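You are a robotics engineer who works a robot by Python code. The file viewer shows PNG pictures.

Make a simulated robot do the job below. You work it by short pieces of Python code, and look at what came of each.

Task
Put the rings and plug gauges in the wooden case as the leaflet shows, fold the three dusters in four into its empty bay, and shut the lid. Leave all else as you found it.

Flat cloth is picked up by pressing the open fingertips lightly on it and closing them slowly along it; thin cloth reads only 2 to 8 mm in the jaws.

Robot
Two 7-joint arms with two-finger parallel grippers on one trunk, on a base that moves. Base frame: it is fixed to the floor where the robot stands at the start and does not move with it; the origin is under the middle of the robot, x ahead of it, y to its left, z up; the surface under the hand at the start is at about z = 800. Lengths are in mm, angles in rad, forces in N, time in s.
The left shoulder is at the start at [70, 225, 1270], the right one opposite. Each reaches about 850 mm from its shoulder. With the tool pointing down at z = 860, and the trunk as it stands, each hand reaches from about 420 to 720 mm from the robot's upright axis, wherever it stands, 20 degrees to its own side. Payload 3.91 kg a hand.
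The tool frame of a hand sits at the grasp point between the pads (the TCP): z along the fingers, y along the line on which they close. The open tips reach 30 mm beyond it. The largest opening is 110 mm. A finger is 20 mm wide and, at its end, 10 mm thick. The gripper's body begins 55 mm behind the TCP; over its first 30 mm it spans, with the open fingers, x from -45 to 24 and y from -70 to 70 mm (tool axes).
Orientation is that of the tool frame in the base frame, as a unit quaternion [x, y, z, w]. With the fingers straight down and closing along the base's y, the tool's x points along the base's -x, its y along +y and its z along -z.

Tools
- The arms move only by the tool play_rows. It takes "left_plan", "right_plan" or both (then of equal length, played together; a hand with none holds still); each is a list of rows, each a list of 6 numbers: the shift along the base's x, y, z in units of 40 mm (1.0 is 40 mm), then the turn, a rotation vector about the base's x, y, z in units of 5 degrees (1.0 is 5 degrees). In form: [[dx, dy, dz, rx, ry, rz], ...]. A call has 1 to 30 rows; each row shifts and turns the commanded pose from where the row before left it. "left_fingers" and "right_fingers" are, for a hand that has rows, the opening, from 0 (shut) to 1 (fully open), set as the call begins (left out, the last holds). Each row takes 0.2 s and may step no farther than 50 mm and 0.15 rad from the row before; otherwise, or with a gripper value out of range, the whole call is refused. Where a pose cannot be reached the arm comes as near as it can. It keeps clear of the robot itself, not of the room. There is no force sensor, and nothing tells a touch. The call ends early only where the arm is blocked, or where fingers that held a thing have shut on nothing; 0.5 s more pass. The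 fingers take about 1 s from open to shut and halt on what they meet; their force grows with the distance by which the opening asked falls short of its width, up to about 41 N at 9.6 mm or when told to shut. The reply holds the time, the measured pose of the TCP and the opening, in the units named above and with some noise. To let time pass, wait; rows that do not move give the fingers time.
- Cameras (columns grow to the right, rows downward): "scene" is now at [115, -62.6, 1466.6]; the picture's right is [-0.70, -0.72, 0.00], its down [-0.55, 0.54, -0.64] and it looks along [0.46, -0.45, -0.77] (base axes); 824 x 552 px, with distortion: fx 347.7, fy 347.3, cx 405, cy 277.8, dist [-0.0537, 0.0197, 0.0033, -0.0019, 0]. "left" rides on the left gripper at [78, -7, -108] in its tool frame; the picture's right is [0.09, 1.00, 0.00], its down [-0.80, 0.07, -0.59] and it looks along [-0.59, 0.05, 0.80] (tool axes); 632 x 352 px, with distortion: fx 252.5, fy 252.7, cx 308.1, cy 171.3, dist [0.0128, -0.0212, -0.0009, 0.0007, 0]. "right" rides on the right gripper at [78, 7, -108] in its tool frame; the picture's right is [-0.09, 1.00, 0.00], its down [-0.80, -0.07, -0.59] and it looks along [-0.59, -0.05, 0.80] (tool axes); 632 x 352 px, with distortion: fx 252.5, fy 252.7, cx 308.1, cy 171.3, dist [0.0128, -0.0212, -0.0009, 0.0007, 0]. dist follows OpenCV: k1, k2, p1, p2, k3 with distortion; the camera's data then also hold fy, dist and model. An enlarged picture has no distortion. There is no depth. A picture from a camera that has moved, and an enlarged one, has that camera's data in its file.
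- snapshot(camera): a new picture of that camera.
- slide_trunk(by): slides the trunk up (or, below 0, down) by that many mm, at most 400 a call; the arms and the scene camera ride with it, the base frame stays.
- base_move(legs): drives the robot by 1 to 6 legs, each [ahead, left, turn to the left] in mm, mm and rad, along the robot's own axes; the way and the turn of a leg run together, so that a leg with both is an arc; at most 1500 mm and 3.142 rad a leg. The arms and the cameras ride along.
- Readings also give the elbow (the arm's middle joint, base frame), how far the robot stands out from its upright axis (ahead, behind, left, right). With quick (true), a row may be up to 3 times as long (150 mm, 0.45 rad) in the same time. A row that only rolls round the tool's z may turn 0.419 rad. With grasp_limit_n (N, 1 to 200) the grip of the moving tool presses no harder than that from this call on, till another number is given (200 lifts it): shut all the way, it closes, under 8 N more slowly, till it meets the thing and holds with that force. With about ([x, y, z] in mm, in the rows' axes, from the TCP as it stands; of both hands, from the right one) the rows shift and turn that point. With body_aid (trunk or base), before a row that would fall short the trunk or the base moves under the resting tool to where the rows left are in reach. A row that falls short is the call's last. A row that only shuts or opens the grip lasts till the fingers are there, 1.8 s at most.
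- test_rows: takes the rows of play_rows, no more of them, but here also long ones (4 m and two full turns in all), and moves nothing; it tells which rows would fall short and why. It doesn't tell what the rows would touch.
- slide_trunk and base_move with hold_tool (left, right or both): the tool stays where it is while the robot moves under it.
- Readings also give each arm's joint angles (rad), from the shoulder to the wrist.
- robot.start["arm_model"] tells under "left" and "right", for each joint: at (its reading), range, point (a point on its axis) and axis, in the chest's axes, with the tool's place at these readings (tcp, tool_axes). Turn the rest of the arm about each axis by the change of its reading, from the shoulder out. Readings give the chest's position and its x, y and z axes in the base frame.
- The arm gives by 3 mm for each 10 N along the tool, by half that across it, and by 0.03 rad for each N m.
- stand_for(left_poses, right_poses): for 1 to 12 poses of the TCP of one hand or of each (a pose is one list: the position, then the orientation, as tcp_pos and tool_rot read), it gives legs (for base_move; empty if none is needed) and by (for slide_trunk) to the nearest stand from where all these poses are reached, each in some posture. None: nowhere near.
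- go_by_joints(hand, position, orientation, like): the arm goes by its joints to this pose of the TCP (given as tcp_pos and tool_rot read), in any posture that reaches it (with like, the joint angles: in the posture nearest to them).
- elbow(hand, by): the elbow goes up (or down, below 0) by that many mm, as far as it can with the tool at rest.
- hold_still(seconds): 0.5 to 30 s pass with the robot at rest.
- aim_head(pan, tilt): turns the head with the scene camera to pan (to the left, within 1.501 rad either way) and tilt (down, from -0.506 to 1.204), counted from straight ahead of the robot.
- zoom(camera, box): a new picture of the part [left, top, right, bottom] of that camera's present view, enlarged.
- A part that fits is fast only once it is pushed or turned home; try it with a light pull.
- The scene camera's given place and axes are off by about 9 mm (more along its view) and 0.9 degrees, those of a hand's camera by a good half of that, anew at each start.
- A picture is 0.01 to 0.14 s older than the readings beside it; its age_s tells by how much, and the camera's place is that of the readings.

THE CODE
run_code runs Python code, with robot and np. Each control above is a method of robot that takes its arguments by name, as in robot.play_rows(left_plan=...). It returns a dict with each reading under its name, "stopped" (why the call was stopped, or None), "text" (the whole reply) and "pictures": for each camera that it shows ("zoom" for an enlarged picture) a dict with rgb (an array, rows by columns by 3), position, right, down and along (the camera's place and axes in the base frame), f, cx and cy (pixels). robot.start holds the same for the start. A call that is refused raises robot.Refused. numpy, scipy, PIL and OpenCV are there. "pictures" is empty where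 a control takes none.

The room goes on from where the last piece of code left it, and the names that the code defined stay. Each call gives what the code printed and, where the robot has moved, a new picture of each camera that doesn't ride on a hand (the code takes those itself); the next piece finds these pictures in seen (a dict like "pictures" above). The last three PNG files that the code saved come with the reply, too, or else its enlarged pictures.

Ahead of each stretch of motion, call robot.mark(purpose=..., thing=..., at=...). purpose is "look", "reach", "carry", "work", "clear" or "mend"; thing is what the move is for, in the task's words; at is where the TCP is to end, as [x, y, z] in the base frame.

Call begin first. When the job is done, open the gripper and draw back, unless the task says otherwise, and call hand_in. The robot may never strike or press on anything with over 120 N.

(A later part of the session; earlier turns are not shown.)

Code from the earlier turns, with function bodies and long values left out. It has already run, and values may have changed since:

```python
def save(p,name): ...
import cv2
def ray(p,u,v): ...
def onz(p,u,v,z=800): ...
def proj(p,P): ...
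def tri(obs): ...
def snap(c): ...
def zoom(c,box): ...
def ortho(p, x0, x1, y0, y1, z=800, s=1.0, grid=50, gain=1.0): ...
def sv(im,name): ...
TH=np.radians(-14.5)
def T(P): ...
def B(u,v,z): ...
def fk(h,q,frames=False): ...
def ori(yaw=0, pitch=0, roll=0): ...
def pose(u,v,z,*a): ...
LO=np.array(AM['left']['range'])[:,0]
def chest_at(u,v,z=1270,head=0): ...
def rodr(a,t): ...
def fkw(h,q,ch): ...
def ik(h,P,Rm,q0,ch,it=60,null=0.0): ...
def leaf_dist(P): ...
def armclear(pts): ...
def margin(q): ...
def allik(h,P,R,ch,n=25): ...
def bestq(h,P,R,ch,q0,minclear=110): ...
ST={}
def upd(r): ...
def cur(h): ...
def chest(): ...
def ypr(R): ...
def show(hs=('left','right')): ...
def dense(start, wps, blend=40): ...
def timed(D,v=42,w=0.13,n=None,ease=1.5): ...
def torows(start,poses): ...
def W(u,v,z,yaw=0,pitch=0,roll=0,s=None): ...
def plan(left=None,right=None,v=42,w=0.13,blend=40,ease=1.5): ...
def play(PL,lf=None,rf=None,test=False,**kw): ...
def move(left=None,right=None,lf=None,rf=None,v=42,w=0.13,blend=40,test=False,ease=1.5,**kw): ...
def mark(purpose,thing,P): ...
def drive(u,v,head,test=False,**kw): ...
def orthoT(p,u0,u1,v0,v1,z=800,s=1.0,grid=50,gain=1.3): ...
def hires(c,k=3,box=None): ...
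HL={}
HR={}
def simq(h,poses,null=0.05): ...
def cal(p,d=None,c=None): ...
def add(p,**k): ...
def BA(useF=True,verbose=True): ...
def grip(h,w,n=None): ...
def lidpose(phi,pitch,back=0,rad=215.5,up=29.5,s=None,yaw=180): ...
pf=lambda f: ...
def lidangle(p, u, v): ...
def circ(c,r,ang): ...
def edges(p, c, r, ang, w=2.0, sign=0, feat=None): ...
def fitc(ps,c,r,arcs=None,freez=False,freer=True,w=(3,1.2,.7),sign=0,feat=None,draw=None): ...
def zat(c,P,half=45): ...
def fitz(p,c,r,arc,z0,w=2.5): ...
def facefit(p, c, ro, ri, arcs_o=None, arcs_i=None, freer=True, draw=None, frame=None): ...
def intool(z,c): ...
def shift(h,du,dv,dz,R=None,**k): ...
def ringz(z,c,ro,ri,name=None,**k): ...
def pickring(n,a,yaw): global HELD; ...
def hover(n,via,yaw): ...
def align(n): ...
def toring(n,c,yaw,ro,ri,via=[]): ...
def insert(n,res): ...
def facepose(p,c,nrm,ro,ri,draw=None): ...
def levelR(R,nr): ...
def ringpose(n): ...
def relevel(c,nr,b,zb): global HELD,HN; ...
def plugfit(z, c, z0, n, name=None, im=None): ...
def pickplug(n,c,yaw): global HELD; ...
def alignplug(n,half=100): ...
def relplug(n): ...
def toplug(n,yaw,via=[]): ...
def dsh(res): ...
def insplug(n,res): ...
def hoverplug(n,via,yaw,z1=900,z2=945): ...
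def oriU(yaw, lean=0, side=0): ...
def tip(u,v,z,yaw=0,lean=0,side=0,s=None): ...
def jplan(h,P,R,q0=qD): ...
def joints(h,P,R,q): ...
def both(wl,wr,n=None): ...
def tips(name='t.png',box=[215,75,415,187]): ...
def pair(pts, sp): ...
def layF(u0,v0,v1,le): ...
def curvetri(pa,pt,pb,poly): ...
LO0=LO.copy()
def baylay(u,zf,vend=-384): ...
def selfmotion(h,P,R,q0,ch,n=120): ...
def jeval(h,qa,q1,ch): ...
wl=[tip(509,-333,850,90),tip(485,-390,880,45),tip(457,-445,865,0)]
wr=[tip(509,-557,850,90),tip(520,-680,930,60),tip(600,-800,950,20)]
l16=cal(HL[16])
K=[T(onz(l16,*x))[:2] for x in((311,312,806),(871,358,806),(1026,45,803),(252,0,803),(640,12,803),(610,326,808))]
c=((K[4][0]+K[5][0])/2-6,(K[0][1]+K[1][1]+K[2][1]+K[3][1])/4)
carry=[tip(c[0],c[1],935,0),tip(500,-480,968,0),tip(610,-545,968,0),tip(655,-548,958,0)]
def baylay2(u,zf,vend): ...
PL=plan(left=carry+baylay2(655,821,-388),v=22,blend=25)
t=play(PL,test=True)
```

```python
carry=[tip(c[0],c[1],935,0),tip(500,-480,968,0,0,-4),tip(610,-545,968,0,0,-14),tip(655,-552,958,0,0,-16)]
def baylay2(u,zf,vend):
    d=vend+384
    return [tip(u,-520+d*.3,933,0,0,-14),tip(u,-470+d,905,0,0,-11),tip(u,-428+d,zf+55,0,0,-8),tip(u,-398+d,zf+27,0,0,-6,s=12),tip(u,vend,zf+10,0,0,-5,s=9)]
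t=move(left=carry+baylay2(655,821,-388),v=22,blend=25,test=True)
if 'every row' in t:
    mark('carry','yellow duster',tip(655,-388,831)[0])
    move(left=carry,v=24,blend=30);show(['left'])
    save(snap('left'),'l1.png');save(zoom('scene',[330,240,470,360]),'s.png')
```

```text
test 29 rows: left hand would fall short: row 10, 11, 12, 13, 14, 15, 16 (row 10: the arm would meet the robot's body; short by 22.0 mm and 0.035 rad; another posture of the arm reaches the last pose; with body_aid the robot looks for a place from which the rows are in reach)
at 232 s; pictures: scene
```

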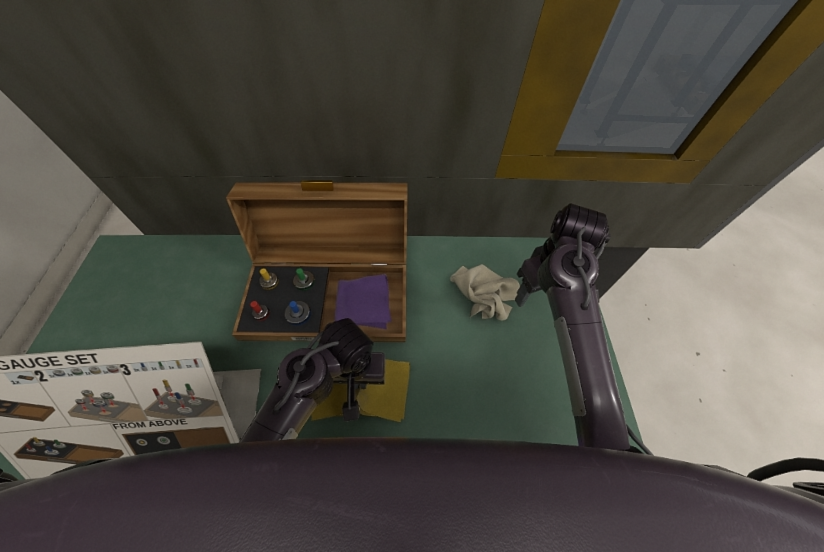

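```python
def sf(left=None,right=None):
    k={}
    if left:k['left_poses']=[list(map(float,np.r_[P,R.as_quat()])) for P,R,_ in left]
    if right:k['right_poses']=[list(map(float,np.r_[P,R.as_quat()])) for P,R,_ in right]
    r=robot.stand_for(**k);legs=r.get('legs')
    if legs is None:return None
    x,y,h=ST['robot x, y, heading']
    for a,l,t in legs:x+=a*np.cos(h)-l*np.sin(h);y+=a*np.sin(h)+l*np.cos(h);h+=t
    return T([x,y,0])[:2].round(),round(np.degrees(h-TH)),r.get('by')
for v in(-700,-800,-900,-1000):
    print(v,sf([tip(800,v+225,830,0)],[tip(800,v-225,830,0)]))
Z1=hires('scene',6,[440,255,535,328]);sv(cv2.resize(np.clip(Z1['rgb']*1.3,0,255).astype(np.uint8),None,fx=2,fy=2,interpolation=cv2.INTER_CUBIC),'s.png')
def crop(p,P,half,name,out=700,gain=1.3):
    q=cal(p);uv=proj(q,P)[0];h=half*p['f']/((P-q['position'])@q['along']);s=out/(2*h)
    M=np.array([[s,0,out/2-s*uv[0]],[0,s,out/2-s*uv[1]]]);im=cv2.warpAffine(np.asarray(p['rgb']).astype(np.uint8),M,(out,out),flags=cv2.INTER_CUBIC)
    d=dict(q);d.pop('_g',None);d.update(rgb=im,f=p['f']*s,cx=s*p['cx']+M[0,2],cy=s*p['cy']+M[1,2]);d.pop('fy',None)
    im=np.clip(im*gain,0,255).astype(np.uint8)
    if name:sv(im,name)
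    return d,im
cc=B(705,-740,815)
K1,i1=crop(HL[0],cc,130,None);K2,i2=crop(HR[0],cc,120,None);sv(np.hstack([i1,i2]),'z1.png')
Z2=zoom('right',[245,85,400,220]);Z2['cam']='right';sv(cv2.resize(np.clip(Z2['rgb']*1.3,0,255).astype(np.uint8),None,fx=2,fy=2,interpolation=cv2.INTER_CUBIC),'r1.png')
```

```text
-700 (array([ 198., -681.]), 0, -300.0)
-800 (array([ 198., -681.]), 0, -300.0)
-900 (array([ 198., -681.]), 0, -300.0)
-1000 (array([  345., -1357.]), 0, -300.0)
at 232 s; pictures: scene, s.png, z1.png, r1.png
```

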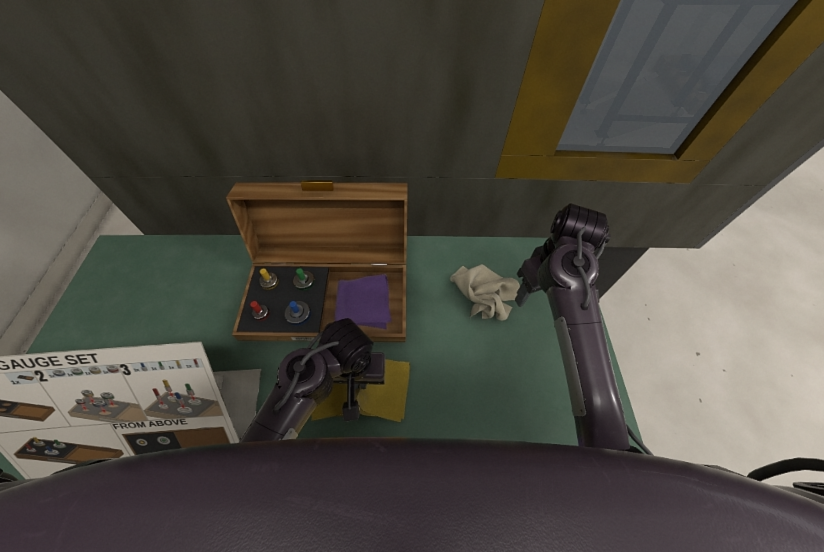

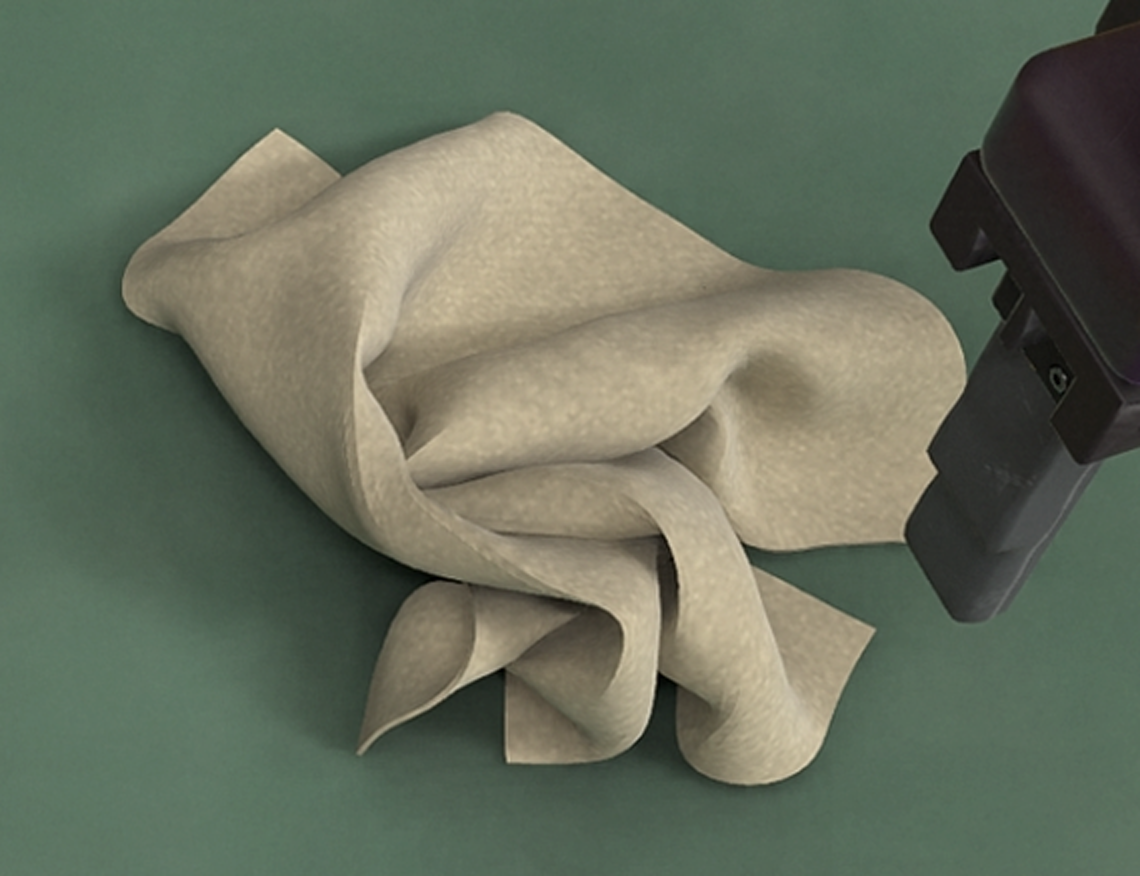

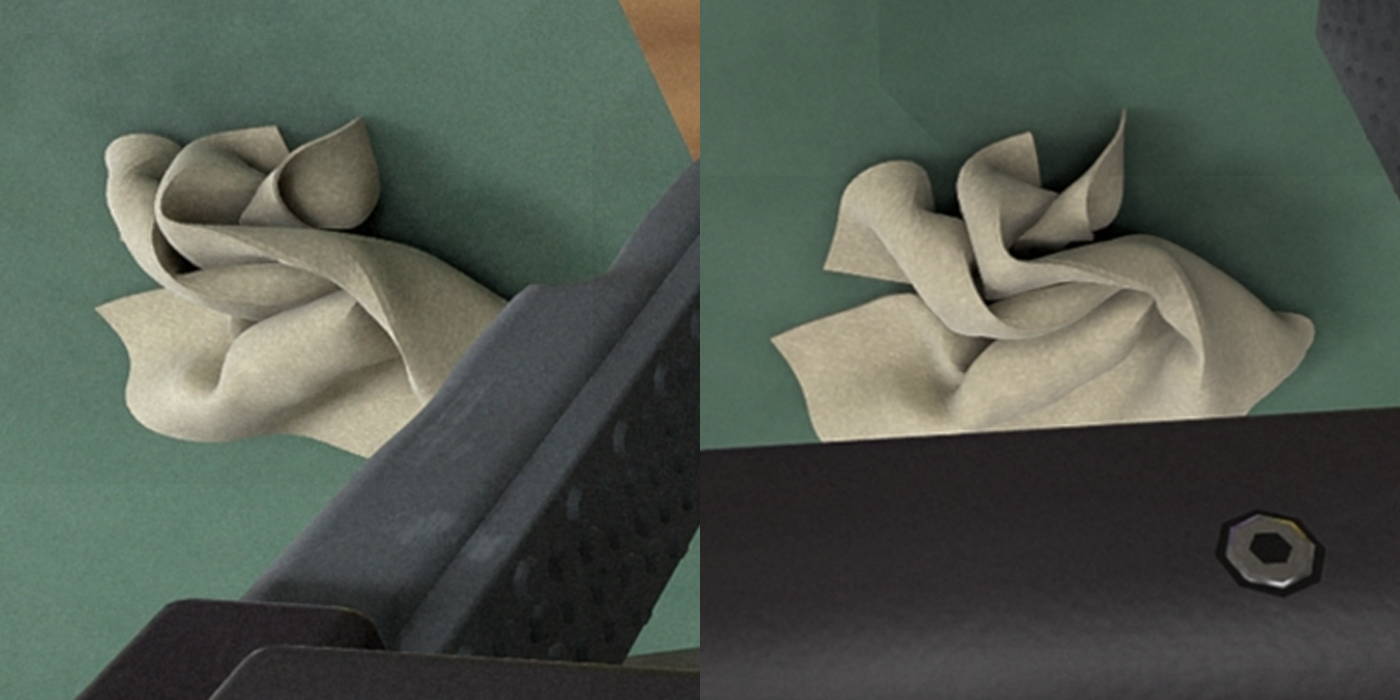

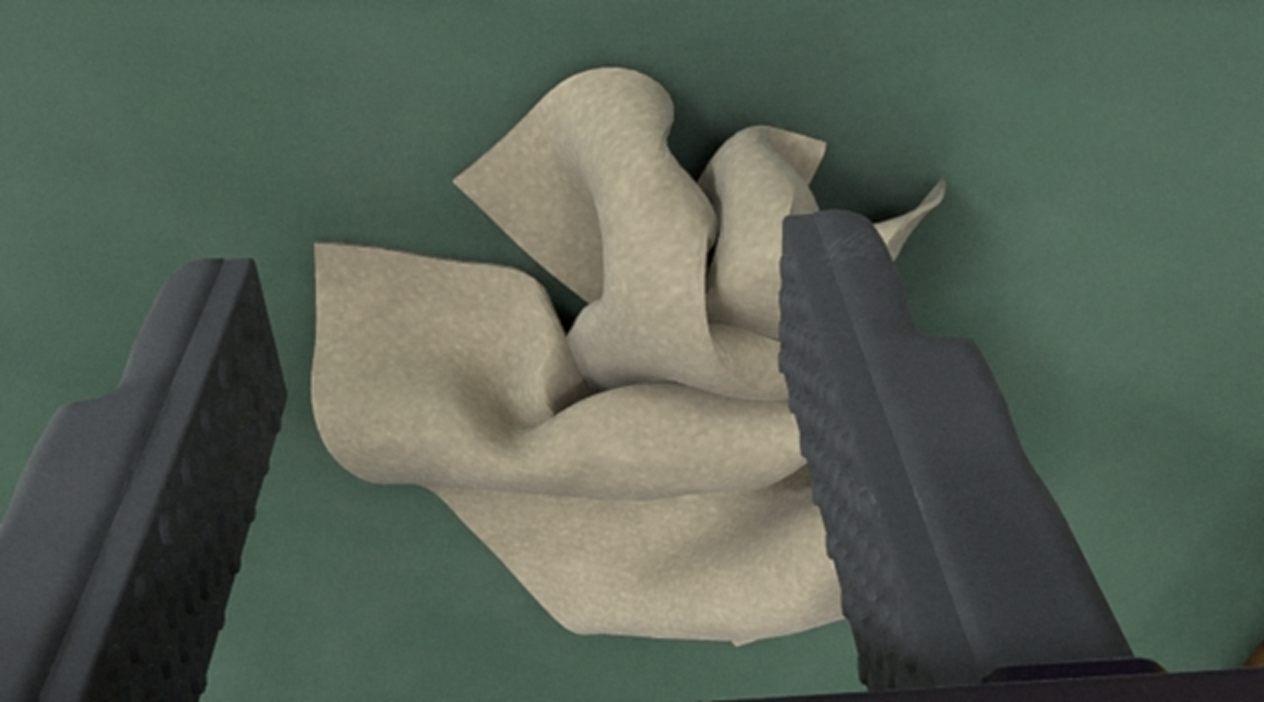

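```python
LO[1]=-0.18
seq={'left':[(520,-560,968,0,0,0),(655,-552,958,0,0,0),(655,-388,831,0,0,0),(772,-683,800,49,0,0),(720,-640,950,70,15,0),(600,-620,1075,90,40,0),(550,-620,1060,90,40,0),(680,-620,930,90,15,0),(790,-620,808,90,0,0),(680,-620,800,90,0,0),(560,-620,930,90,0,0),(700,-620,809,90,0,0),(650,-720,802,0,0,0),(640,-700,965,0,0,0)],
'right':[(700,-820,800,0,0,0),(680,-840,950,50,15,0),(600,-850,1075,90,40,0),(550,-850,1060,90,40,0),(680,-850,930,90,15,0),(790,-850,808,90,0,0),(680,-840,800,90,0,0),(560,-840,930,90,0,0)]}
for st in [(195,-660,1360,0),(195,-660,1340,-10),(200,-670,1300,-10)]:
    ch=chest_at(*st);print(st)
    for h in seq:
        q=np.array(ST[h+'_joint angles'],float)
        for t in seq[h]:
            P,R,_=tip(*t);q2,e,pts=ik(h,P,R.as_matrix(),q,ch,it=60,null=.3)
            if e<1:q=q2
            print('  ',h,t,q2.round(2).tolist(),round(e),round(margin(q2),2))
LO[:]=LO0
```

```text
(195, -660, 1360, 0)
   left (520, -560, 968, 0, 0, 0) [-0.23, 0.13, -0.46, 2.23, 0.04, -1.98, 0.44] 0 0.03
   left (655, -552, 958, 0, 0, 0) [0.17, 0.04, -0.39, 1.8, 0.27, -1.95, 0.13] 0 0.06
   left (655, -388, 831, 0, 0, 0) [0.04, 0.01, 0.07, 1.56, 0.24, -1.6, -0.32] 0 0.19
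   left (772, -683, 800, 49, 0, 0) [0.79, -0.18, -0.38, 0.44, -0.65, -1.28, 1.97] 87 0.0
   left (720, -640, 950, 70, 15, 0) [0.37, -0.01, -0.75, 1.54, 0.85, -1.66, 1.12] 0 0.17
   left (600, -620, 1075, 90, 40, 0) [0.93, 0.61, -1.69, 2.35, 0.82, -1.79, 2.43] 0 0.16
   left (550, -620, 1060, 90, 40, 0) [1.12, 0.58, -1.99, 2.44, 0.76, -1.82, 2.75] 0 0.08
   left (680, -620, 930, 90, 15, 0) [0.26, 0.09, -0.79, 1.68, 0.92, -1.64, 1.45] 0 0.27
   left (790, -620, 808, 90, 0, 0) [0.74, -0.17, -0.32, 0.52, -0.28, -1.26, 2.19] 0 0.01
   left (680, -620, 800, 90, 0, 0) [0.25, -0.08, -0.39, 1.21, -0.23, -1.47, 2.2] 0 0.1
   left (560, -620, 930, 90, 0, 0) [-0.04, 0.08, -0.62, 1.96, 0.15, -1.88, 2.05] 0 0.12
   left (700, -620, 809, 90, 0, 0) [0.29, -0.12, -0.38, 1.16, 0.02, -1.48, 1.96] 0 0.06
   left (650, -720, 802, 0, 0, 0) [0.42, -0.14, -0.62, 0.99, -0.75, -1.37, 1.36] 0 0.04
   left (640, -700, 965, 0, 0, 0) [0.29, -0.13, -0.68, 1.6, 0.25, -1.93, 0.46] 0 0.05
   right (700, -820, 800, 0, 0, 0) [0.21, -0.08, -0.17, 1.25, 0.38, -1.47, -0.19] 0 0.1
   right (680, -840, 950, 50, 15, 0) [-0.01, 0.07, -0.2, 1.93, 0.17, -1.66, -0.83] 0 0.25
   right (600, -850, 1075, 90, 40, 0) [0.2, 0.89, -1.05, 2.51, 1.47, -1.5, -1.78] 24 0.0
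   right (550, -850, 1060, 90, 40, 0) [1.35, 0.7, -2.57, 2.51, 1.47, -1.4, -1.27] 226 0.0
   right (680, -850, 930, 90, 15, 0) [-0.04, 0.03, -0.11, 1.9, -0.04, -1.6, -1.42] 0 0.21
   right (790, -850, 808, 90, 0, 0) [0.56, -0.0, -0.08, 0.81, -0.2, -1.37, -1.31] 0 0.18
   right (680, -840, 800, 90, 0, 0) [0.14, 0.01, -0.08, 1.36, -0.34, -1.49, -1.16] 0 0.19
   right (560, -840, 930, 90, 0, 0) [-0.24, 0.06, -0.18, 2.11, 0.07, -1.86, -1.45] 0 0.14
(195, -660, 1340, -10)
   left (520, -560, 968, 0, 0, 0) [-0.35, 0.17, -0.31, 2.39, 0.11, -2.01, 0.43] 0 0.0
   left (655, -552, 958, 0, 0, 0) [0.02, -0.07, -0.04, 1.99, -0.16, -2.01, 0.36] 5 0.0
   left (655, -388, 831, 0, 0, 0) [-0.08, 0.01, 0.27, 1.73, 0.31, -1.66, -0.4] 0 0.19
   left (772, -683, 800, 49, 0, 0) [0.5, -0.14, -0.25, 0.91, 0.03, -1.43, 1.28] 0 0.04
   left (720, -640, 950, 70, 15, 0) [0.21, 0.13, -0.49, 1.8, 0.32, -1.73, 1.57] 0 0.27
   left (600, -620, 1075, 90, 40, 0) [0.74, 0.83, -1.45, 2.51, 0.53, -1.84, 2.66] 0 0.0
   left (550, -620, 1060, 90, 40, 0) [1.77, 0.13, -2.57, 2.51, 1.47, -2.01, 2.78] 96 0.0
   left (680, -620, 930, 90, 15, 0) [0.17, 0.27, -0.68, 1.88, 0.85, -1.73, 1.6] 0 0.27
   left (790, -620, 808, 90, 0, 0) [0.49, -0.12, -0.14, 0.96, 0.35, -1.46, 1.58] 0 0.06
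   left (680, -620, 800, 90, 0, 0) [0.11, -0.04, -0.31, 1.44, 0.42, -1.56, 1.64] 0 0.14
   left (560, -620, 930, 90, 0, 0) [-0.07, 0.25, -0.6, 2.12, 0.46, -1.95, 1.94] 0 0.06
   left (700, -620, 809, 90, 0, 0) [0.17, -0.05, -0.29, 1.39, 0.39, -1.57, 1.65] 0 0.13
   left (650, -720, 802, 0, 0, 0) [0.19, -0.08, -0.43, 1.34, -0.3, -1.55, 0.92] 0 0.1
   left (640, -700, 965, 0, 0, 0) [0.19, -0.08, -0.47, 1.8, 0.03, -2.01, 0.62] 0 0.0
   right (700, -820, 800, 0, 0, 0) [0.33, -0.14, -0.33, 1.14, 0.25, -1.49, -0.07] 0 0.04
   right (680, -840, 950, 50, 15, 0) [0.14, 0.0, -0.35, 1.82, 0.05, -1.7, -0.75] 0 0.18
   right (600, -850, 1075, 90, 40, 0) [-0.19, 0.3, -0.36, 2.49, -0.1, -1.53, -1.15] 0 0.02
   right (550, -850, 1060, 90, 40, 0) [-0.13, -0.18, 0.25, 2.51, -1.47, -1.49, 0.05] 270 0.0
   right (680, -850, 930, 90, 15, 0) [0.11, 0.0, -0.32, 1.79, 0.04, -1.64, -1.46] 0 0.18
   right (790, -850, 808, 90, 0, 0) [0.78, -0.13, -0.24, 0.51, -0.31, -1.28, -1.19] 0 0.05
   right (680, -840, 800, 90, 0, 0) [0.31, -0.04, -0.23, 1.21, -0.58, -1.5, -0.93] 0 0.14
   right (560, -840, 930, 90, 0, 0) [-0.08, 0.04, -0.35, 2.02, 0.02, -1.94, -1.42] 0 0.07
(200, -670, 1300, -10)
   left (520, -560, 968, 0, 0, 0) [-0.52, 0.29, -0.26, 2.51, 0.22, -2.01, 0.38] 83 0.0
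   left (655, -552, 958, 0, 0, 0) [-0.1, 0.11, -0.15, 2.14, 0.21, -2.01, 0.16] 60 0.0
   left (655, -388, 831, 0, 0, 0) [-0.06, -0.06, 0.44, 1.85, -0.16, -1.77, -0.12] 0 0.12
   left (772, -683, 800, 49, 0, 0) [0.45, -0.13, -0.27, 1.1, 0.21, -1.57, 1.12] 0 0.05
   left (720, -640, 950, 70, 15, 0) [0.26, 0.18, -0.52, 1.89, 0.43, -1.85, 1.5] 0 0.15
   left (600, -620, 1075, 90, 40, 0) [1.35, 0.72, -1.97, 2.51, 1.18, -2.01, 2.41] 16 0.0
   left (550, -620, 1060, 90, 40, 0) [1.52, 0.52, -2.29, 2.51, 1.25, -2.01, 2.67] 42 0.0
   left (680, -620, 930, 90, 15, 0) [0.14, 0.28, -0.57, 2.02, 0.53, -1.83, 1.82] 0 0.18
   left (790, -620, 808, 90, 0, 0) [0.44, -0.08, -0.19, 1.14, 0.39, -1.6, 1.56] 0 0.1
   left (680, -620, 800, 90, 0, 0) [0.11, 0.02, -0.37, 1.57, 0.53, -1.68, 1.58] 0 0.2
   left (560, -620, 930, 90, 0, 0) [-0.19, 0.18, -0.43, 2.25, 0.18, -2.01, 2.06] 27 0.0
   left (700, -620, 809, 90, 0, 0) [0.17, 0.01, -0.35, 1.52, 0.56, -1.7, 1.54] 0 0.19
   left (650, -720, 802, 0, 0, 0) [0.14, -0.07, -0.47, 1.51, 0.0, -1.67, 0.64] 0 0.11
   left (640, -700, 965, 0, 0, 0) [0.1, -0.04, -0.44, 1.95, 0.03, -2.01, 0.61] 50 0.0
   right (700, -820, 800, 0, 0, 0) [0.32, -0.13, -0.41, 1.26, 0.44, -1.61, -0.18] 0 0.05
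   right (680, -840, 950, 50, 15, 0) [0.21, 0.05, -0.46, 1.89, 0.28, -1.82, -0.85] 0 0.19
   right (600, -850, 1075, 90, 40, 0) [0.47, 0.72, -1.07, 2.51, 1.02, -1.76, -1.5] 0 0.0
   right (550, -850, 1060, 90, 40, 0) [1.52, 0.71, -2.26, 2.51, 1.47, -1.88, -1.42] 151 0.0
   right (680, -850, 930, 90, 15, 0) [0.27, 0.14, -0.6, 1.83, 0.78, -1.8, -1.9] 0 0.21
   right (790, -850, 808, 90, 0, 0) [0.67, -0.15, -0.21, 0.79, -0.17, -1.48, -1.32] 0 0.03
   right (680, -840, 800, 90, 0, 0) [0.23, -0.08, -0.27, 1.39, -0.18, -1.64, -1.28] 0 0.1
   right (560, -840, 930, 90, 0, 0) [-0.08, 0.11, -0.42, 2.12, 0.16, -2.01, -1.44] 25 0.0
at 232 s; pictures: none, as the robot has not moved
```

```python
PL=plan(left=[tip(c[0],c[1],930,0),tip(480,-442,968,0)],v=20,blend=25);t=play(PL,test=True)
if 'every row' in t:
    mark('carry','yellow duster',tip(655,-388,831)[0])
    play(PL);show(['left'])
    drive(195,-650,-6);show()
    save(snap('left'),'l1.png')
    carry=[tip(645,-565,955,0)]
    def baylay2(u,zf,vend):
        d=vend+384
        return [tip(u,-520+d*.3,933,0),tip(u,-470+d,905,0),tip(u,-428+d,zf+55,0),tip(u,-398+d,zf+27,0,s=12),tip(u,vend,zf+10,0,s=9)]
    PL=plan(left=carry+baylay2(655,821,-388),v=18,blend=15);t=play(PL,test=True)
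```

```text
test 9 rows: every row is in reach
left uvz [ 479.5 -441.9  998.3] ypr [ 0.   0.2 -0.1] open 3.8 q [-0.21 -0.07 -0.29  2.09 -0.37 -1.92  0.62] elbow [ 150. -334. 1088.]
t 234.7 stopped None chest [ 128.6 -533.2 1383.9] head -0.2
left uvz [ 560.1 -597.9  998. ] ypr [-5.6  0.2  0. ] open 3.8 q [-0.21 -0.07 -0.29  2.09 -0.37 -1.92  0.63] elbow [ 244. -456. 1088.]
right uvz [ 643.8 -967.2  979.4] ypr [13.8 -0.1  0.3] open 59.5 q [ 0.13  0.12 -0.06  1.72  0.45 -1.87 -0.73] elbow [ 299. -923. 1091.]
t 236.8 stopped None chest [ 201.9 -653.  1383.8] head -6.2
test 21 rows: left hand would fall short: row 8, 9, 10, 11 (row 8: the arm would meet the robot's body; short by 8.0 mm and 0.0 rad; another posture of the arm reaches the last pose; with body_aid the robot looks for a place from which the rows are in reach)
at 238 s; pictures: scene, l1.png
```

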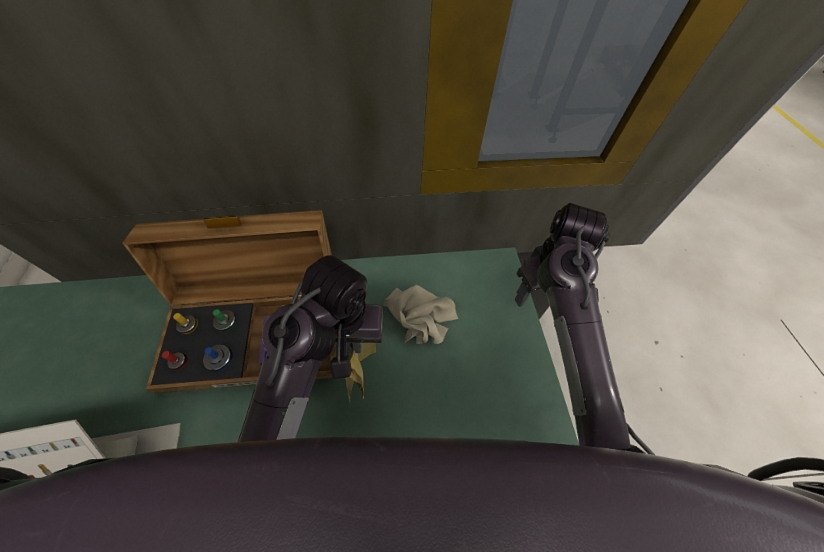

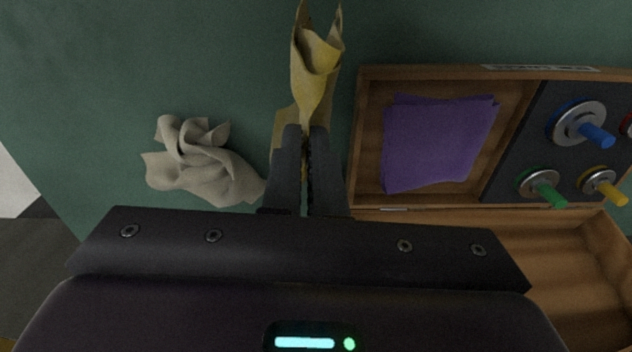

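```python
def baylay3(u,zf,vend,side=0,lean=0):
    d=vend+384
    return [tip(u-10,-565,955,0,lean,side),tip(u,-520+d*.3,933,0,lean,side),tip(u,-470+d,905,0,lean,side),tip(u,-428+d,zf+55,0,lean*.6,side*.6),tip(u,-398+d,zf+27,0,lean*.3,side*.3,s=12),tip(u,vend,zf+10,0,s=9)]
for sd,le in((4,0),(8,0),(0,5),(4,5),(-5,0)):
    print(sd,le,end=' ');move(left=baylay3(655,821,-388,sd,le),v=18,blend=15,test=True)
```

```text
4 0 test 22 rows: every row is in reach
8 0 test 22 rows: every row is in reach
0 5 test 21 rows: every row is in reach
4 5 test 21 rows: every row is in reach
-5 0 test 21 rows: left hand would fall short: row 2, 3, 4, 5, 6, 7, 8, 9, 10, 11 (row 2: the arm would meet the robot's body; short by 8.0 mm and 0.017 rad; another posture of the arm reaches the last pose; with body_aid the robot looks for a place from which the rows are in reach)
at 240 s; pictures: scene
```

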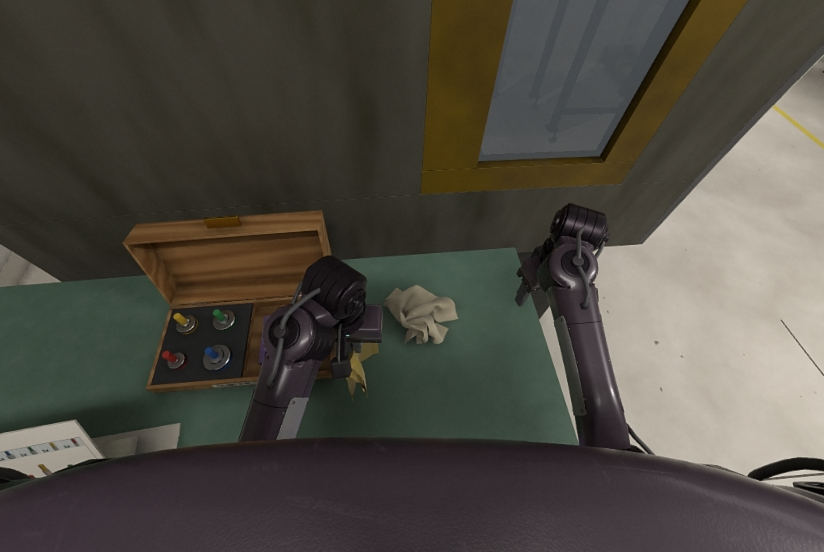

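```python
Lq=zoom('left',[330,40,560,220]);Lq['cam']='left';lq=cal(Lq);sv(orthoT(lq,540,790,-570,-300,z=820,s=3,gain=1.5),'o1.png')
move(left=baylay3(655,821,-388,4,0),v=18,blend=15);show(['left'])
HL[18]=hires('left',2);save(HL[18],'l1.png');save(zoom('scene',[215,280,365,400]),'s.png')
```

```text
left uvz [ 654.5 -386.2  860.7] ypr [-0.1 -0.1  0.2] open 3.8 q [-0.03  0.01  0.31  1.57 -0.48 -1.53  0.27] elbow [ 301. -426. 1084.]
t 244.3 stopped None chest [ 202.1 -651.1 1383.9] head -6.2
at 244 s; pictures: scene, o1.png, l1.png, s.png
```

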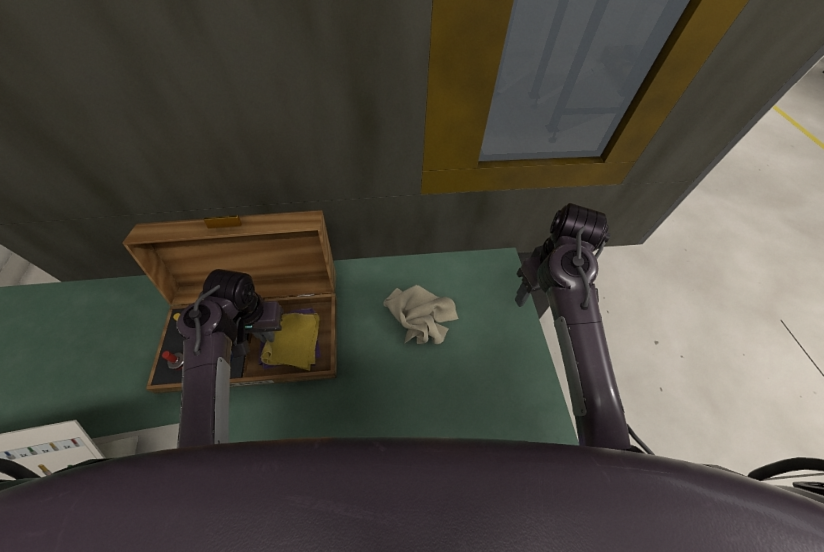

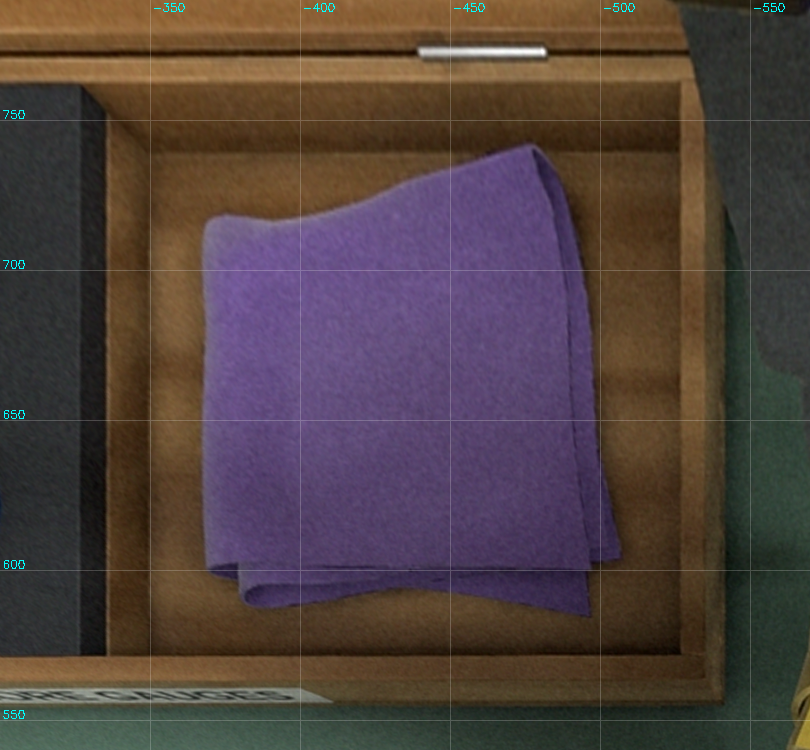

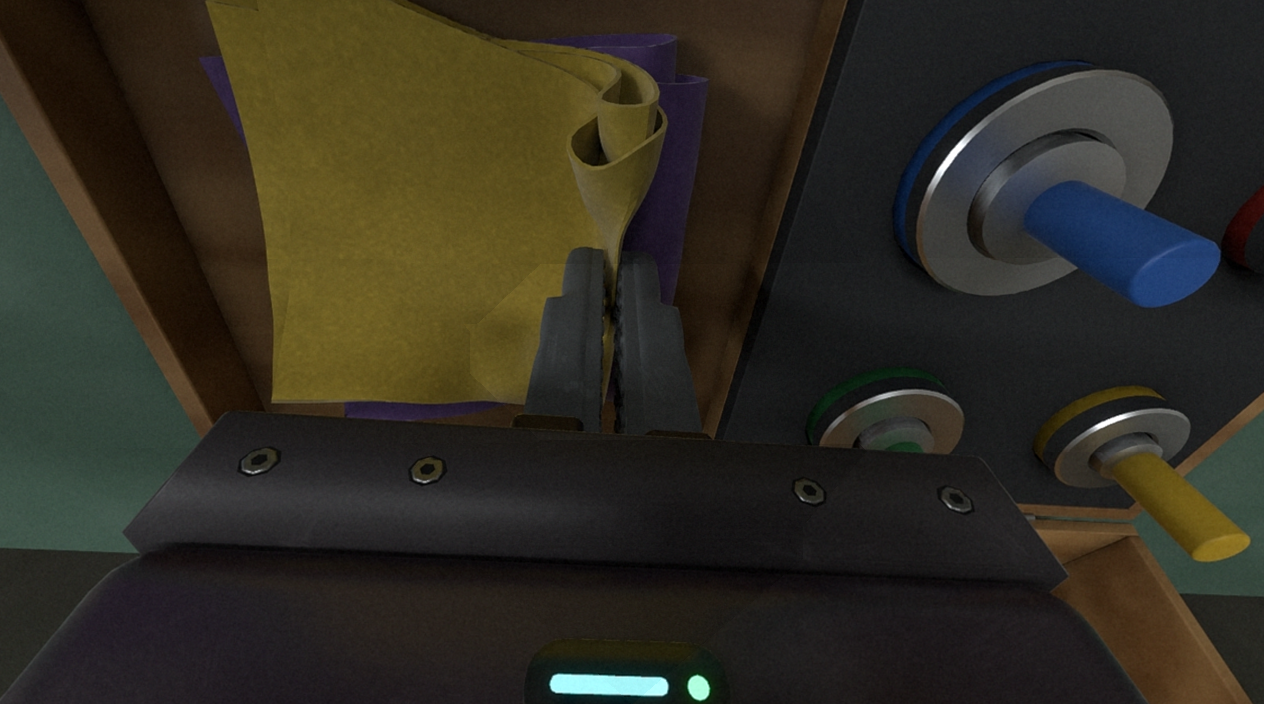

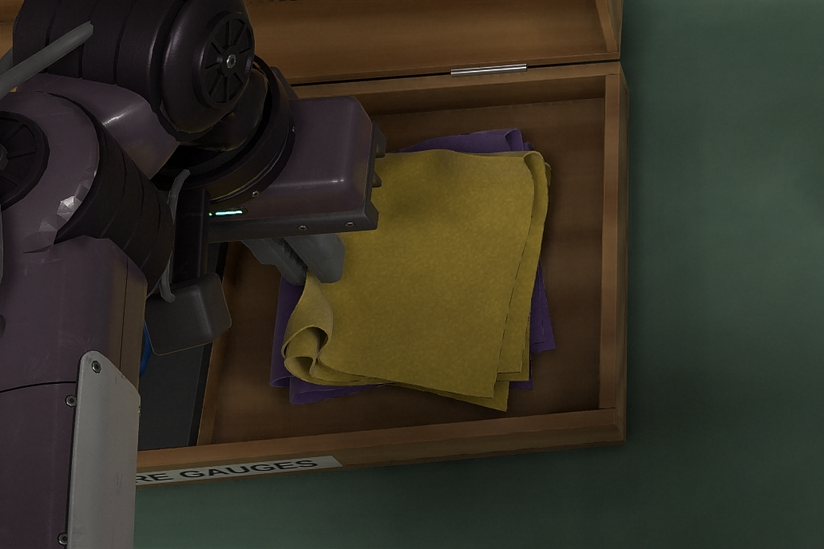

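```python
mark('clear','yellow duster',tip(655,-372,900)[0])
grip('left',26)
save(zoom('left',[120,0,420,200]),'l0.png')
move(left=[tip(655,-373,846,0,s=10),tip(660,-385,900,0,s=25)],blend=10,lf=26);show(['left'])
HL[19]=hires('left',2);save(HL[19],'l1.png');save(zoom('scene',[215,280,365,400]),'s.png')
```

```text
left uvz [ 660.1 -385.2  930.1] ypr [0.  0.2 0.1] open 25.5 q [ 0.51  0.91 -0.74  1.58 -1.46 -0.57  2.05] elbow [ 422. -219. 1221.]
t 249.1 stopped None chest [ 202.6 -650.4 1384.5] head -6.2
at 249 s; pictures: scene, l0.png, l1.png, s.png
```

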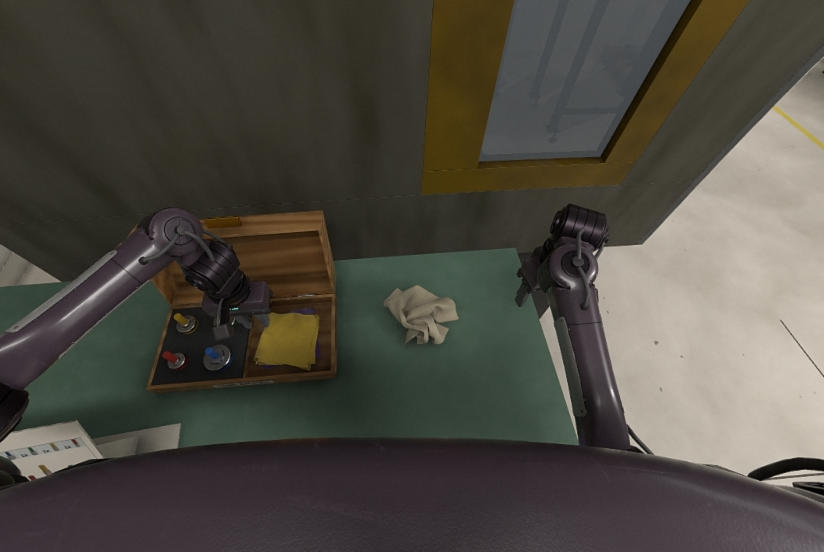

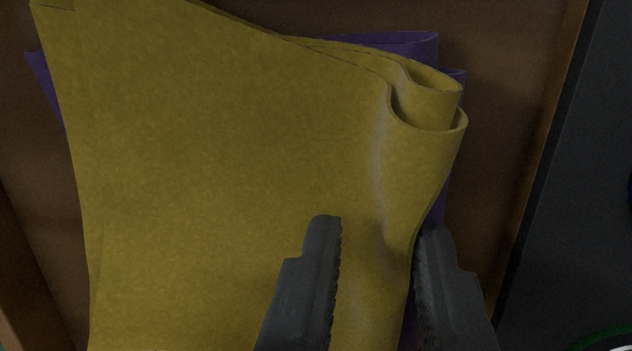

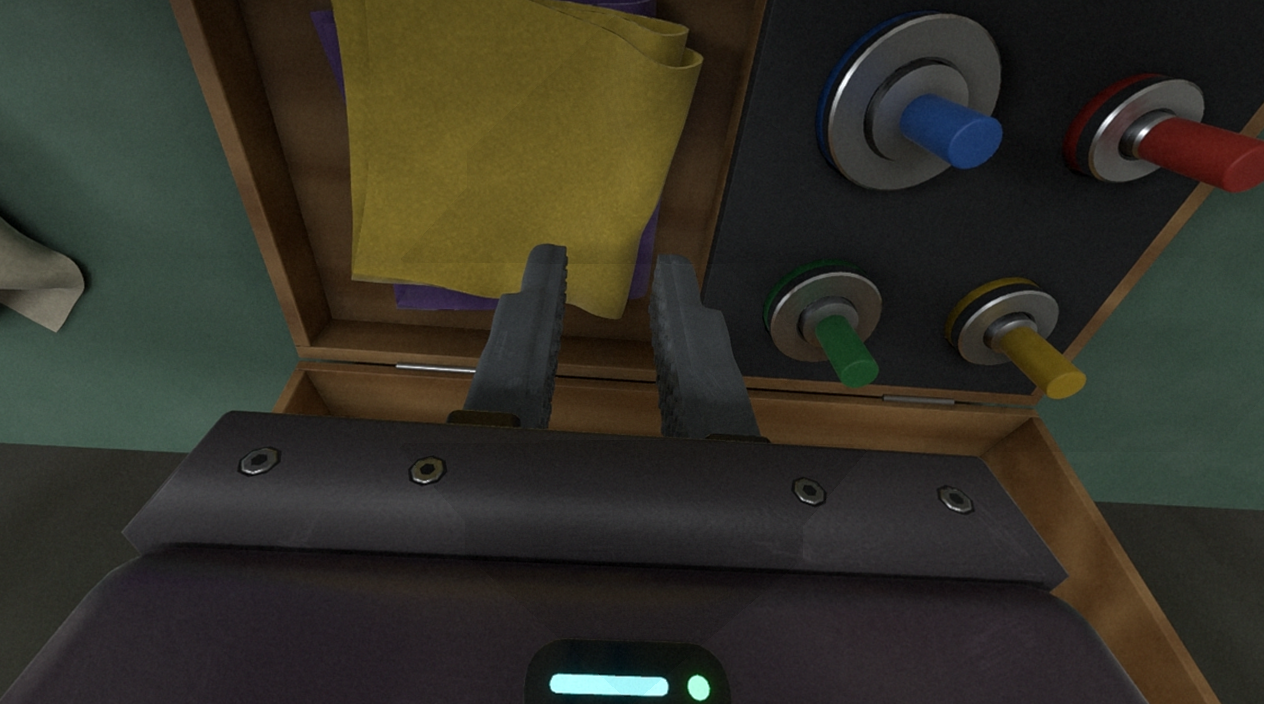

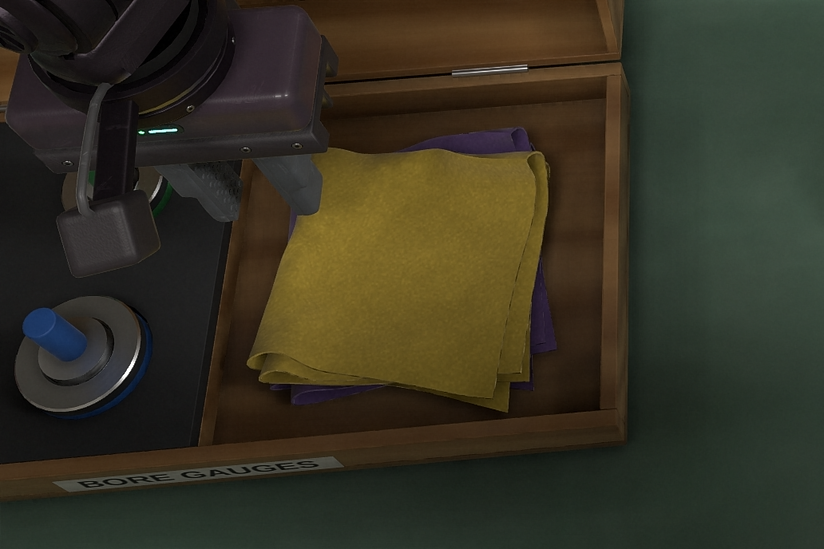

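```python
LO[1]=-0.18
def simpath(h,wps,q0,ch,start=None,every=3):
    D=timed(dense(start or cur(h),wps,20),30,.14);q=np.array(q0,float);worst=0;mm=9
    for k,(P,R) in enumerate(D):
        q,e,pts=ik(h,P,R.as_matrix(),q,ch,it=25,null=.3);worst=max(worst,e);mm=min(mm,margin(q))
        if every and k%every==0:print('    ',T(P).round(),q.round(2).tolist(),round(e),T(pts[3]).round())
    print(h,'worst',round(worst,1),'margin',round(mm,2));return q
for zt in(1320,1350):
    ch=chest_at(196,-648,zt,-6.2);print(zt)
    wl=[tip(660,-600,930,-60),tip(765,-690,870,-123),tip(765,-690,800,-123),tip(720,-680,930,-105),tip(600,-665,1045,-90,10),tip(540,-665,1040,-90,10),tip(600,-665,980,-90,5),tip(720,-665,860,-90),tip(775,-665,808,-90),tip(720,-665,870,-90),tip(660,-665,800,-90),tip(600,-660,930,-90),tip(740,-650,809,-90),tip(700,-700,880,-135),tip(690,-750,802,-180),tip(680,-720,965,-180),tip(660,-520,935,-180),tip(660,-390,840,-180)]
    simpath('left',wl,ST['left_joint angles'],ch,every=7)
    wr=[tip(694,-810,870,0),tip(694,-810,800,0),tip(640,-905,830,57),tip(640,-900,930,70),tip(600,-893,1045,90,10),tip(540,-893,1040,90,10),tip(600,-893,980,90,5),tip(720,-893,860,90),tip(775,-893,808,90),tip(660,-890,800,90),tip(600,-885,930,90),tip(740,-875,809,90)]
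    simpath('right',wr,ST['right_joint angles'],ch,every=7)
LO[:]=LO0
```

```text
1320
     [ 660. -395.  931.] [1.27, 1.08, -1.6, 1.77, -1.31, -0.2, 2.3] 0 [ 469. -196. 1272.]
     [ 661. -591.  958.] [1.63, 0.49, -1.97, 1.71, -1.19, -0.0, 1.89] 0 [ 577. -339. 1328.]
     [ 749. -676.  909.] [1.44, 0.08, -1.91, 0.98, -1.21, 0.08, 0.65] 0 [ 587. -462. 1274.]
     [ 726. -681.  944.] [1.54, 0.13, -1.94, 1.19, -1.22, 0.11, 0.89] 0 [ 592. -447. 1304.]
     [ 571. -665. 1073.] [2.06, 0.25, -1.98, 2.12, -1.16, 0.11, 1.93] 0 [ 560. -407. 1453.]
     [ 669. -665.  940.] [1.57, 0.25, -1.96, 1.53, -1.18, -0.02, 1.39] 0 [ 591. -409. 1313.]
     [ 718. -665.  892.] [1.39, 0.17, -1.86, 1.15, -1.21, -0.04, 1.1] 0 [ 586. -434. 1260.]
     [ 606. -660.  952.] [1.62, 0.29, -1.98, 1.77, -1.18, -0.03, 1.57] 0 [ 590. -397. 1327.]
     [ 731. -662.  856.] [1.28, 0.13, -1.81, 0.97, -1.18, -0.09, 0.79] 0 [ 578. -447. 1230.]
     [ 695. -724.  873.] [1.32, -0.0, -1.85, 1.01, -1.21, -0.07, -0.02] 0 [ 577. -485. 1240.]
     [ 682. -727.  958.] [1.58, 0.04, -1.94, 1.28, -1.22, 0.12, -0.2] 0 [ 590. -473. 1318.]
     [ 663. -545.  969.] [1.67, 0.63, -2.0, 1.79, -1.2, 0.0, -0.32] 0 [ 560. -299. 1337.]
     [ 660. -390.  870.] [1.22, 1.02, -1.73, 1.65, -1.12, -0.21, -0.87] 0 [ 479. -207. 1258.]
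left worst 0.0 margin 0.05
     [ 646. -957.  976.] [0.18, -0.01, 0.11, 1.82, -0.07, -2.01, -0.37] 4 [ 317. -888. 1030.]
     [ 694. -810.  864.] [0.28, -0.06, -0.38, 1.38, 0.53, -1.68, -0.25] 0 [ 347. -868. 1039.]
     [ 649. -889.  855.] [0.09, 0.01, -0.14, 1.59, 0.17, -1.69, -0.97] 0 [ 290. -886. 1024.]
     [ 613. -896. 1028.] [-0.01, 0.12, -0.15, 2.14, 0.23, -2.01, -1.57] 36 [ 257. -915. 1022.]
     [ 618. -893.  990.] [0.06, 0.06, -0.14, 2.02, 0.17, -2.01, -1.69] 0 [ 280. -902. 1023.]
     [ 765. -893.  846.] [0.5, -0.05, -0.08, 1.03, 0.03, -1.54, -1.62] 0 [ 406. -884. 1068.]
     [ 619. -887.  918.] [0.03, 0.07, -0.19, 1.84, 0.27, -1.88, -1.74] 0 [ 272. -902. 1022.]
     [ 733. -876.  845.] [0.37, -0.05, -0.13, 1.21, 0.16, -1.59, -1.69] 0 [ 373. -877. 1050.]
right worst 70.6 margin 0.0
1350
     [ 660. -395.  931.] [1.1, 1.05, -1.48, 1.71, -1.28, -0.27, 2.24] 0 [ 466. -200. 1276.]
     [ 661. -591.  958.] [1.52, 0.49, -1.94, 1.66, -1.19, -0.07, 1.84] 0 [ 577. -340. 1331.]
     [ 749. -676.  909.] [1.34, 0.05, -1.86, 0.88, -1.2, 0.01, 0.57] 0 [ 581. -469. 1278.]
     [ 726. -681.  944.] [1.44, 0.12, -1.89, 1.11, -1.22, 0.03, 0.83] 0 [ 589. -450. 1306.]
     [ 571. -665. 1073.] [1.96, 0.24, -1.99, 2.09, -1.17, 0.01, 1.92] 0 [ 572. -411. 1456.]
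     [ 669. -665.  940.] [1.47, 0.25, -1.93, 1.46, -1.17, -0.09, 1.33] 0 [ 589. -411. 1314.]
     [ 718. -665.  892.] [1.27, 0.15, -1.78, 1.05, -1.21, -0.13, 1.01] 0 [ 578. -438. 1259.]
     [ 606. -660.  952.] [1.51, 0.29, -1.96, 1.7, -1.18, -0.1, 1.51] 0 [ 589. -397. 1326.]
     [ 731. -662.  856.] [1.18, 0.09, -1.73, 0.85, -1.17, -0.16, 0.68] 0 [ 568. -456. 1233.]
     [ 695. -724.  873.] [1.22, -0.03, -1.78, 0.89, -1.2, -0.15, -0.12] 0 [ 567. -491. 1243.]
     [ 682. -727.  958.] [1.49, 0.03, -1.91, 1.22, -1.23, 0.04, -0.26] 0 [ 588. -475. 1319.]
     [ 663. -545.  969.] [1.57, 0.63, -1.96, 1.74, -1.19, -0.07, -0.36] 0 [ 561. -301. 1341.]
     [ 660. -390.  870.] [1.11, 0.99, -1.68, 1.58, -1.08, -0.25, -0.92] 0 [ 479. -213. 1268.]
left worst 57.5 margin 0.0
     [ 646. -957.  976.] [0.17, 0.13, -0.08, 1.76, 0.4, -1.95, -0.65] 0 [ 308. -926. 1061.]
     [ 694. -810.  864.] [0.26, -0.09, -0.33, 1.31, 0.45, -1.59, -0.22] 0 [ 343. -860. 1068.]
     [ 649. -889.  855.] [0.11, -0.02, 0.02, 1.48, -0.55, -1.6, -0.4] 0 [ 298. -883. 1055.]
     [ 613. -896. 1028.] [0.05, 0.13, -0.19, 2.06, 0.3, -2.01, -1.61] 0 [ 276. -921. 1055.]
     [ 618. -893.  990.] [0.04, 0.12, -0.21, 1.97, 0.34, -1.93, -1.79] 0 [ 270. -916. 1053.]
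     [ 765. -893.  846.] [0.52, -0.03, -0.07, 0.92, -0.13, -1.44, -1.47] 0 [ 411. -890. 1102.]
     [ 619. -887.  918.] [-0.0, -0.02, -0.06, 1.78, -0.08, -1.79, -1.53] 0 [ 264. -877. 1051.]
     [ 733. -876.  845.] [0.38, -0.05, -0.11, 1.11, -0.02, -1.5, -1.54] 0 [ 375. -880. 1081.]
right worst 22.0 margin 0.0
at 249 s; pictures: none, as the robot has not moved
```

```python
wl=[tip(660,-470,950,-30),tip(680,-610,985,-85)]
wr=[tip(694,-810,925,0)]
PL=plan(left=wl,right=wr,v=36,w=.145,blend=40);t=play(PL,test=True)
mark('reach','beige duster',tip(694,-810,800,0)[0])
if 'every row' in t:
    play(PL,lf=30,rf=34);upd(robot.slide_trunk(by=-54));show()
    HR[20]=hires('right',3,[150,0,480,215]);HL[20]=hires('left',3,[100,0,560,215]);save(HR[20],'r1.png');save(HL[20],'l1.png')
    sv(orthoT(cal(HR[20]),630,790,-890,-720,z=801,s=4,grid=10,gain=1.2),'o1.png')
```

```text
test 12 rows: right hand would fall short: row 3, 4, 5, 6, 7, 8, 9, 10, 11, 12 (row 3: the arm would meet the robot's body; short by 6.0 mm and 0.0 rad; another posture of the arm reaches the last pose; with body_aid the robot looks for a place from which the rows are in reach)
at 249 s; pictures: scene
```

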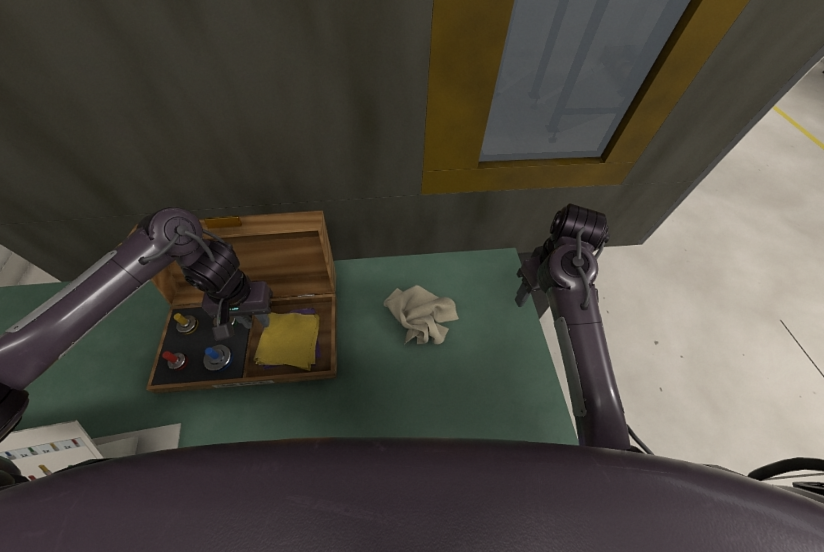

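```python
for le,sd,z in((8,0,925),(0,-6,925),(0,0,890),(8,-4,900),(0,6,925)):
    print(le,sd,z,end=' ');move(right=[tip(694,-810,z,0,le,sd),tip(694,-810,850,0)],v=36,w=.145,blend=40,test=True)
print(ST['right_joint angles'])
```

```text
8 0 925 test 8 rows: right hand would fall short: row 3, 4, 5 (row 3: the arm would meet the robot's body; short by 29.0 mm and 0.052 rad; another posture of the arm reaches the last pose; with body_aid the robot looks for a place from which the rows are in reach)
0 -6 925 test 8 rows: right hand would fall short: row 2, 3, 4, 5 (row 2: the arm would meet the robot's body; short by 22.0 mm and 0.035 rad; another posture of the arm reaches the last pose; with body_aid the robot looks for a place from which the rows are in reach)
0 0 890 test 8 rows: right hand would fall short: row 3, 4, 5, 6 (row 3: the arm would meet the robot's body; short by 21.0 mm and 0.035 rad; another posture of the arm reaches the last pose; with body_aid the robot looks for a place from which the rows are in reach)
8 -4 900 test 8 rows: right hand would fall short: row 8 (row 8: the arm would meet the robot's body; short by 4.0 mm and 0.017 rad; another posture of the arm reaches the last pose; with body_aid the robot looks for a place from which the rows are in reach)
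0 6 925 test 8 rows: right hand would fall short: row 2, 3, 4, 5 (row 2: the arm would meet the robot's body; short by 8.0 mm and 0.017 rad; another posture of the arm reaches the last pose; with body_aid the robot looks for a place from which the rows are in reach)
[0.126, 0.12, -0.058, 1.726, 0.447, -1.873, -0.731]
at 249 s; pictures: scene
```

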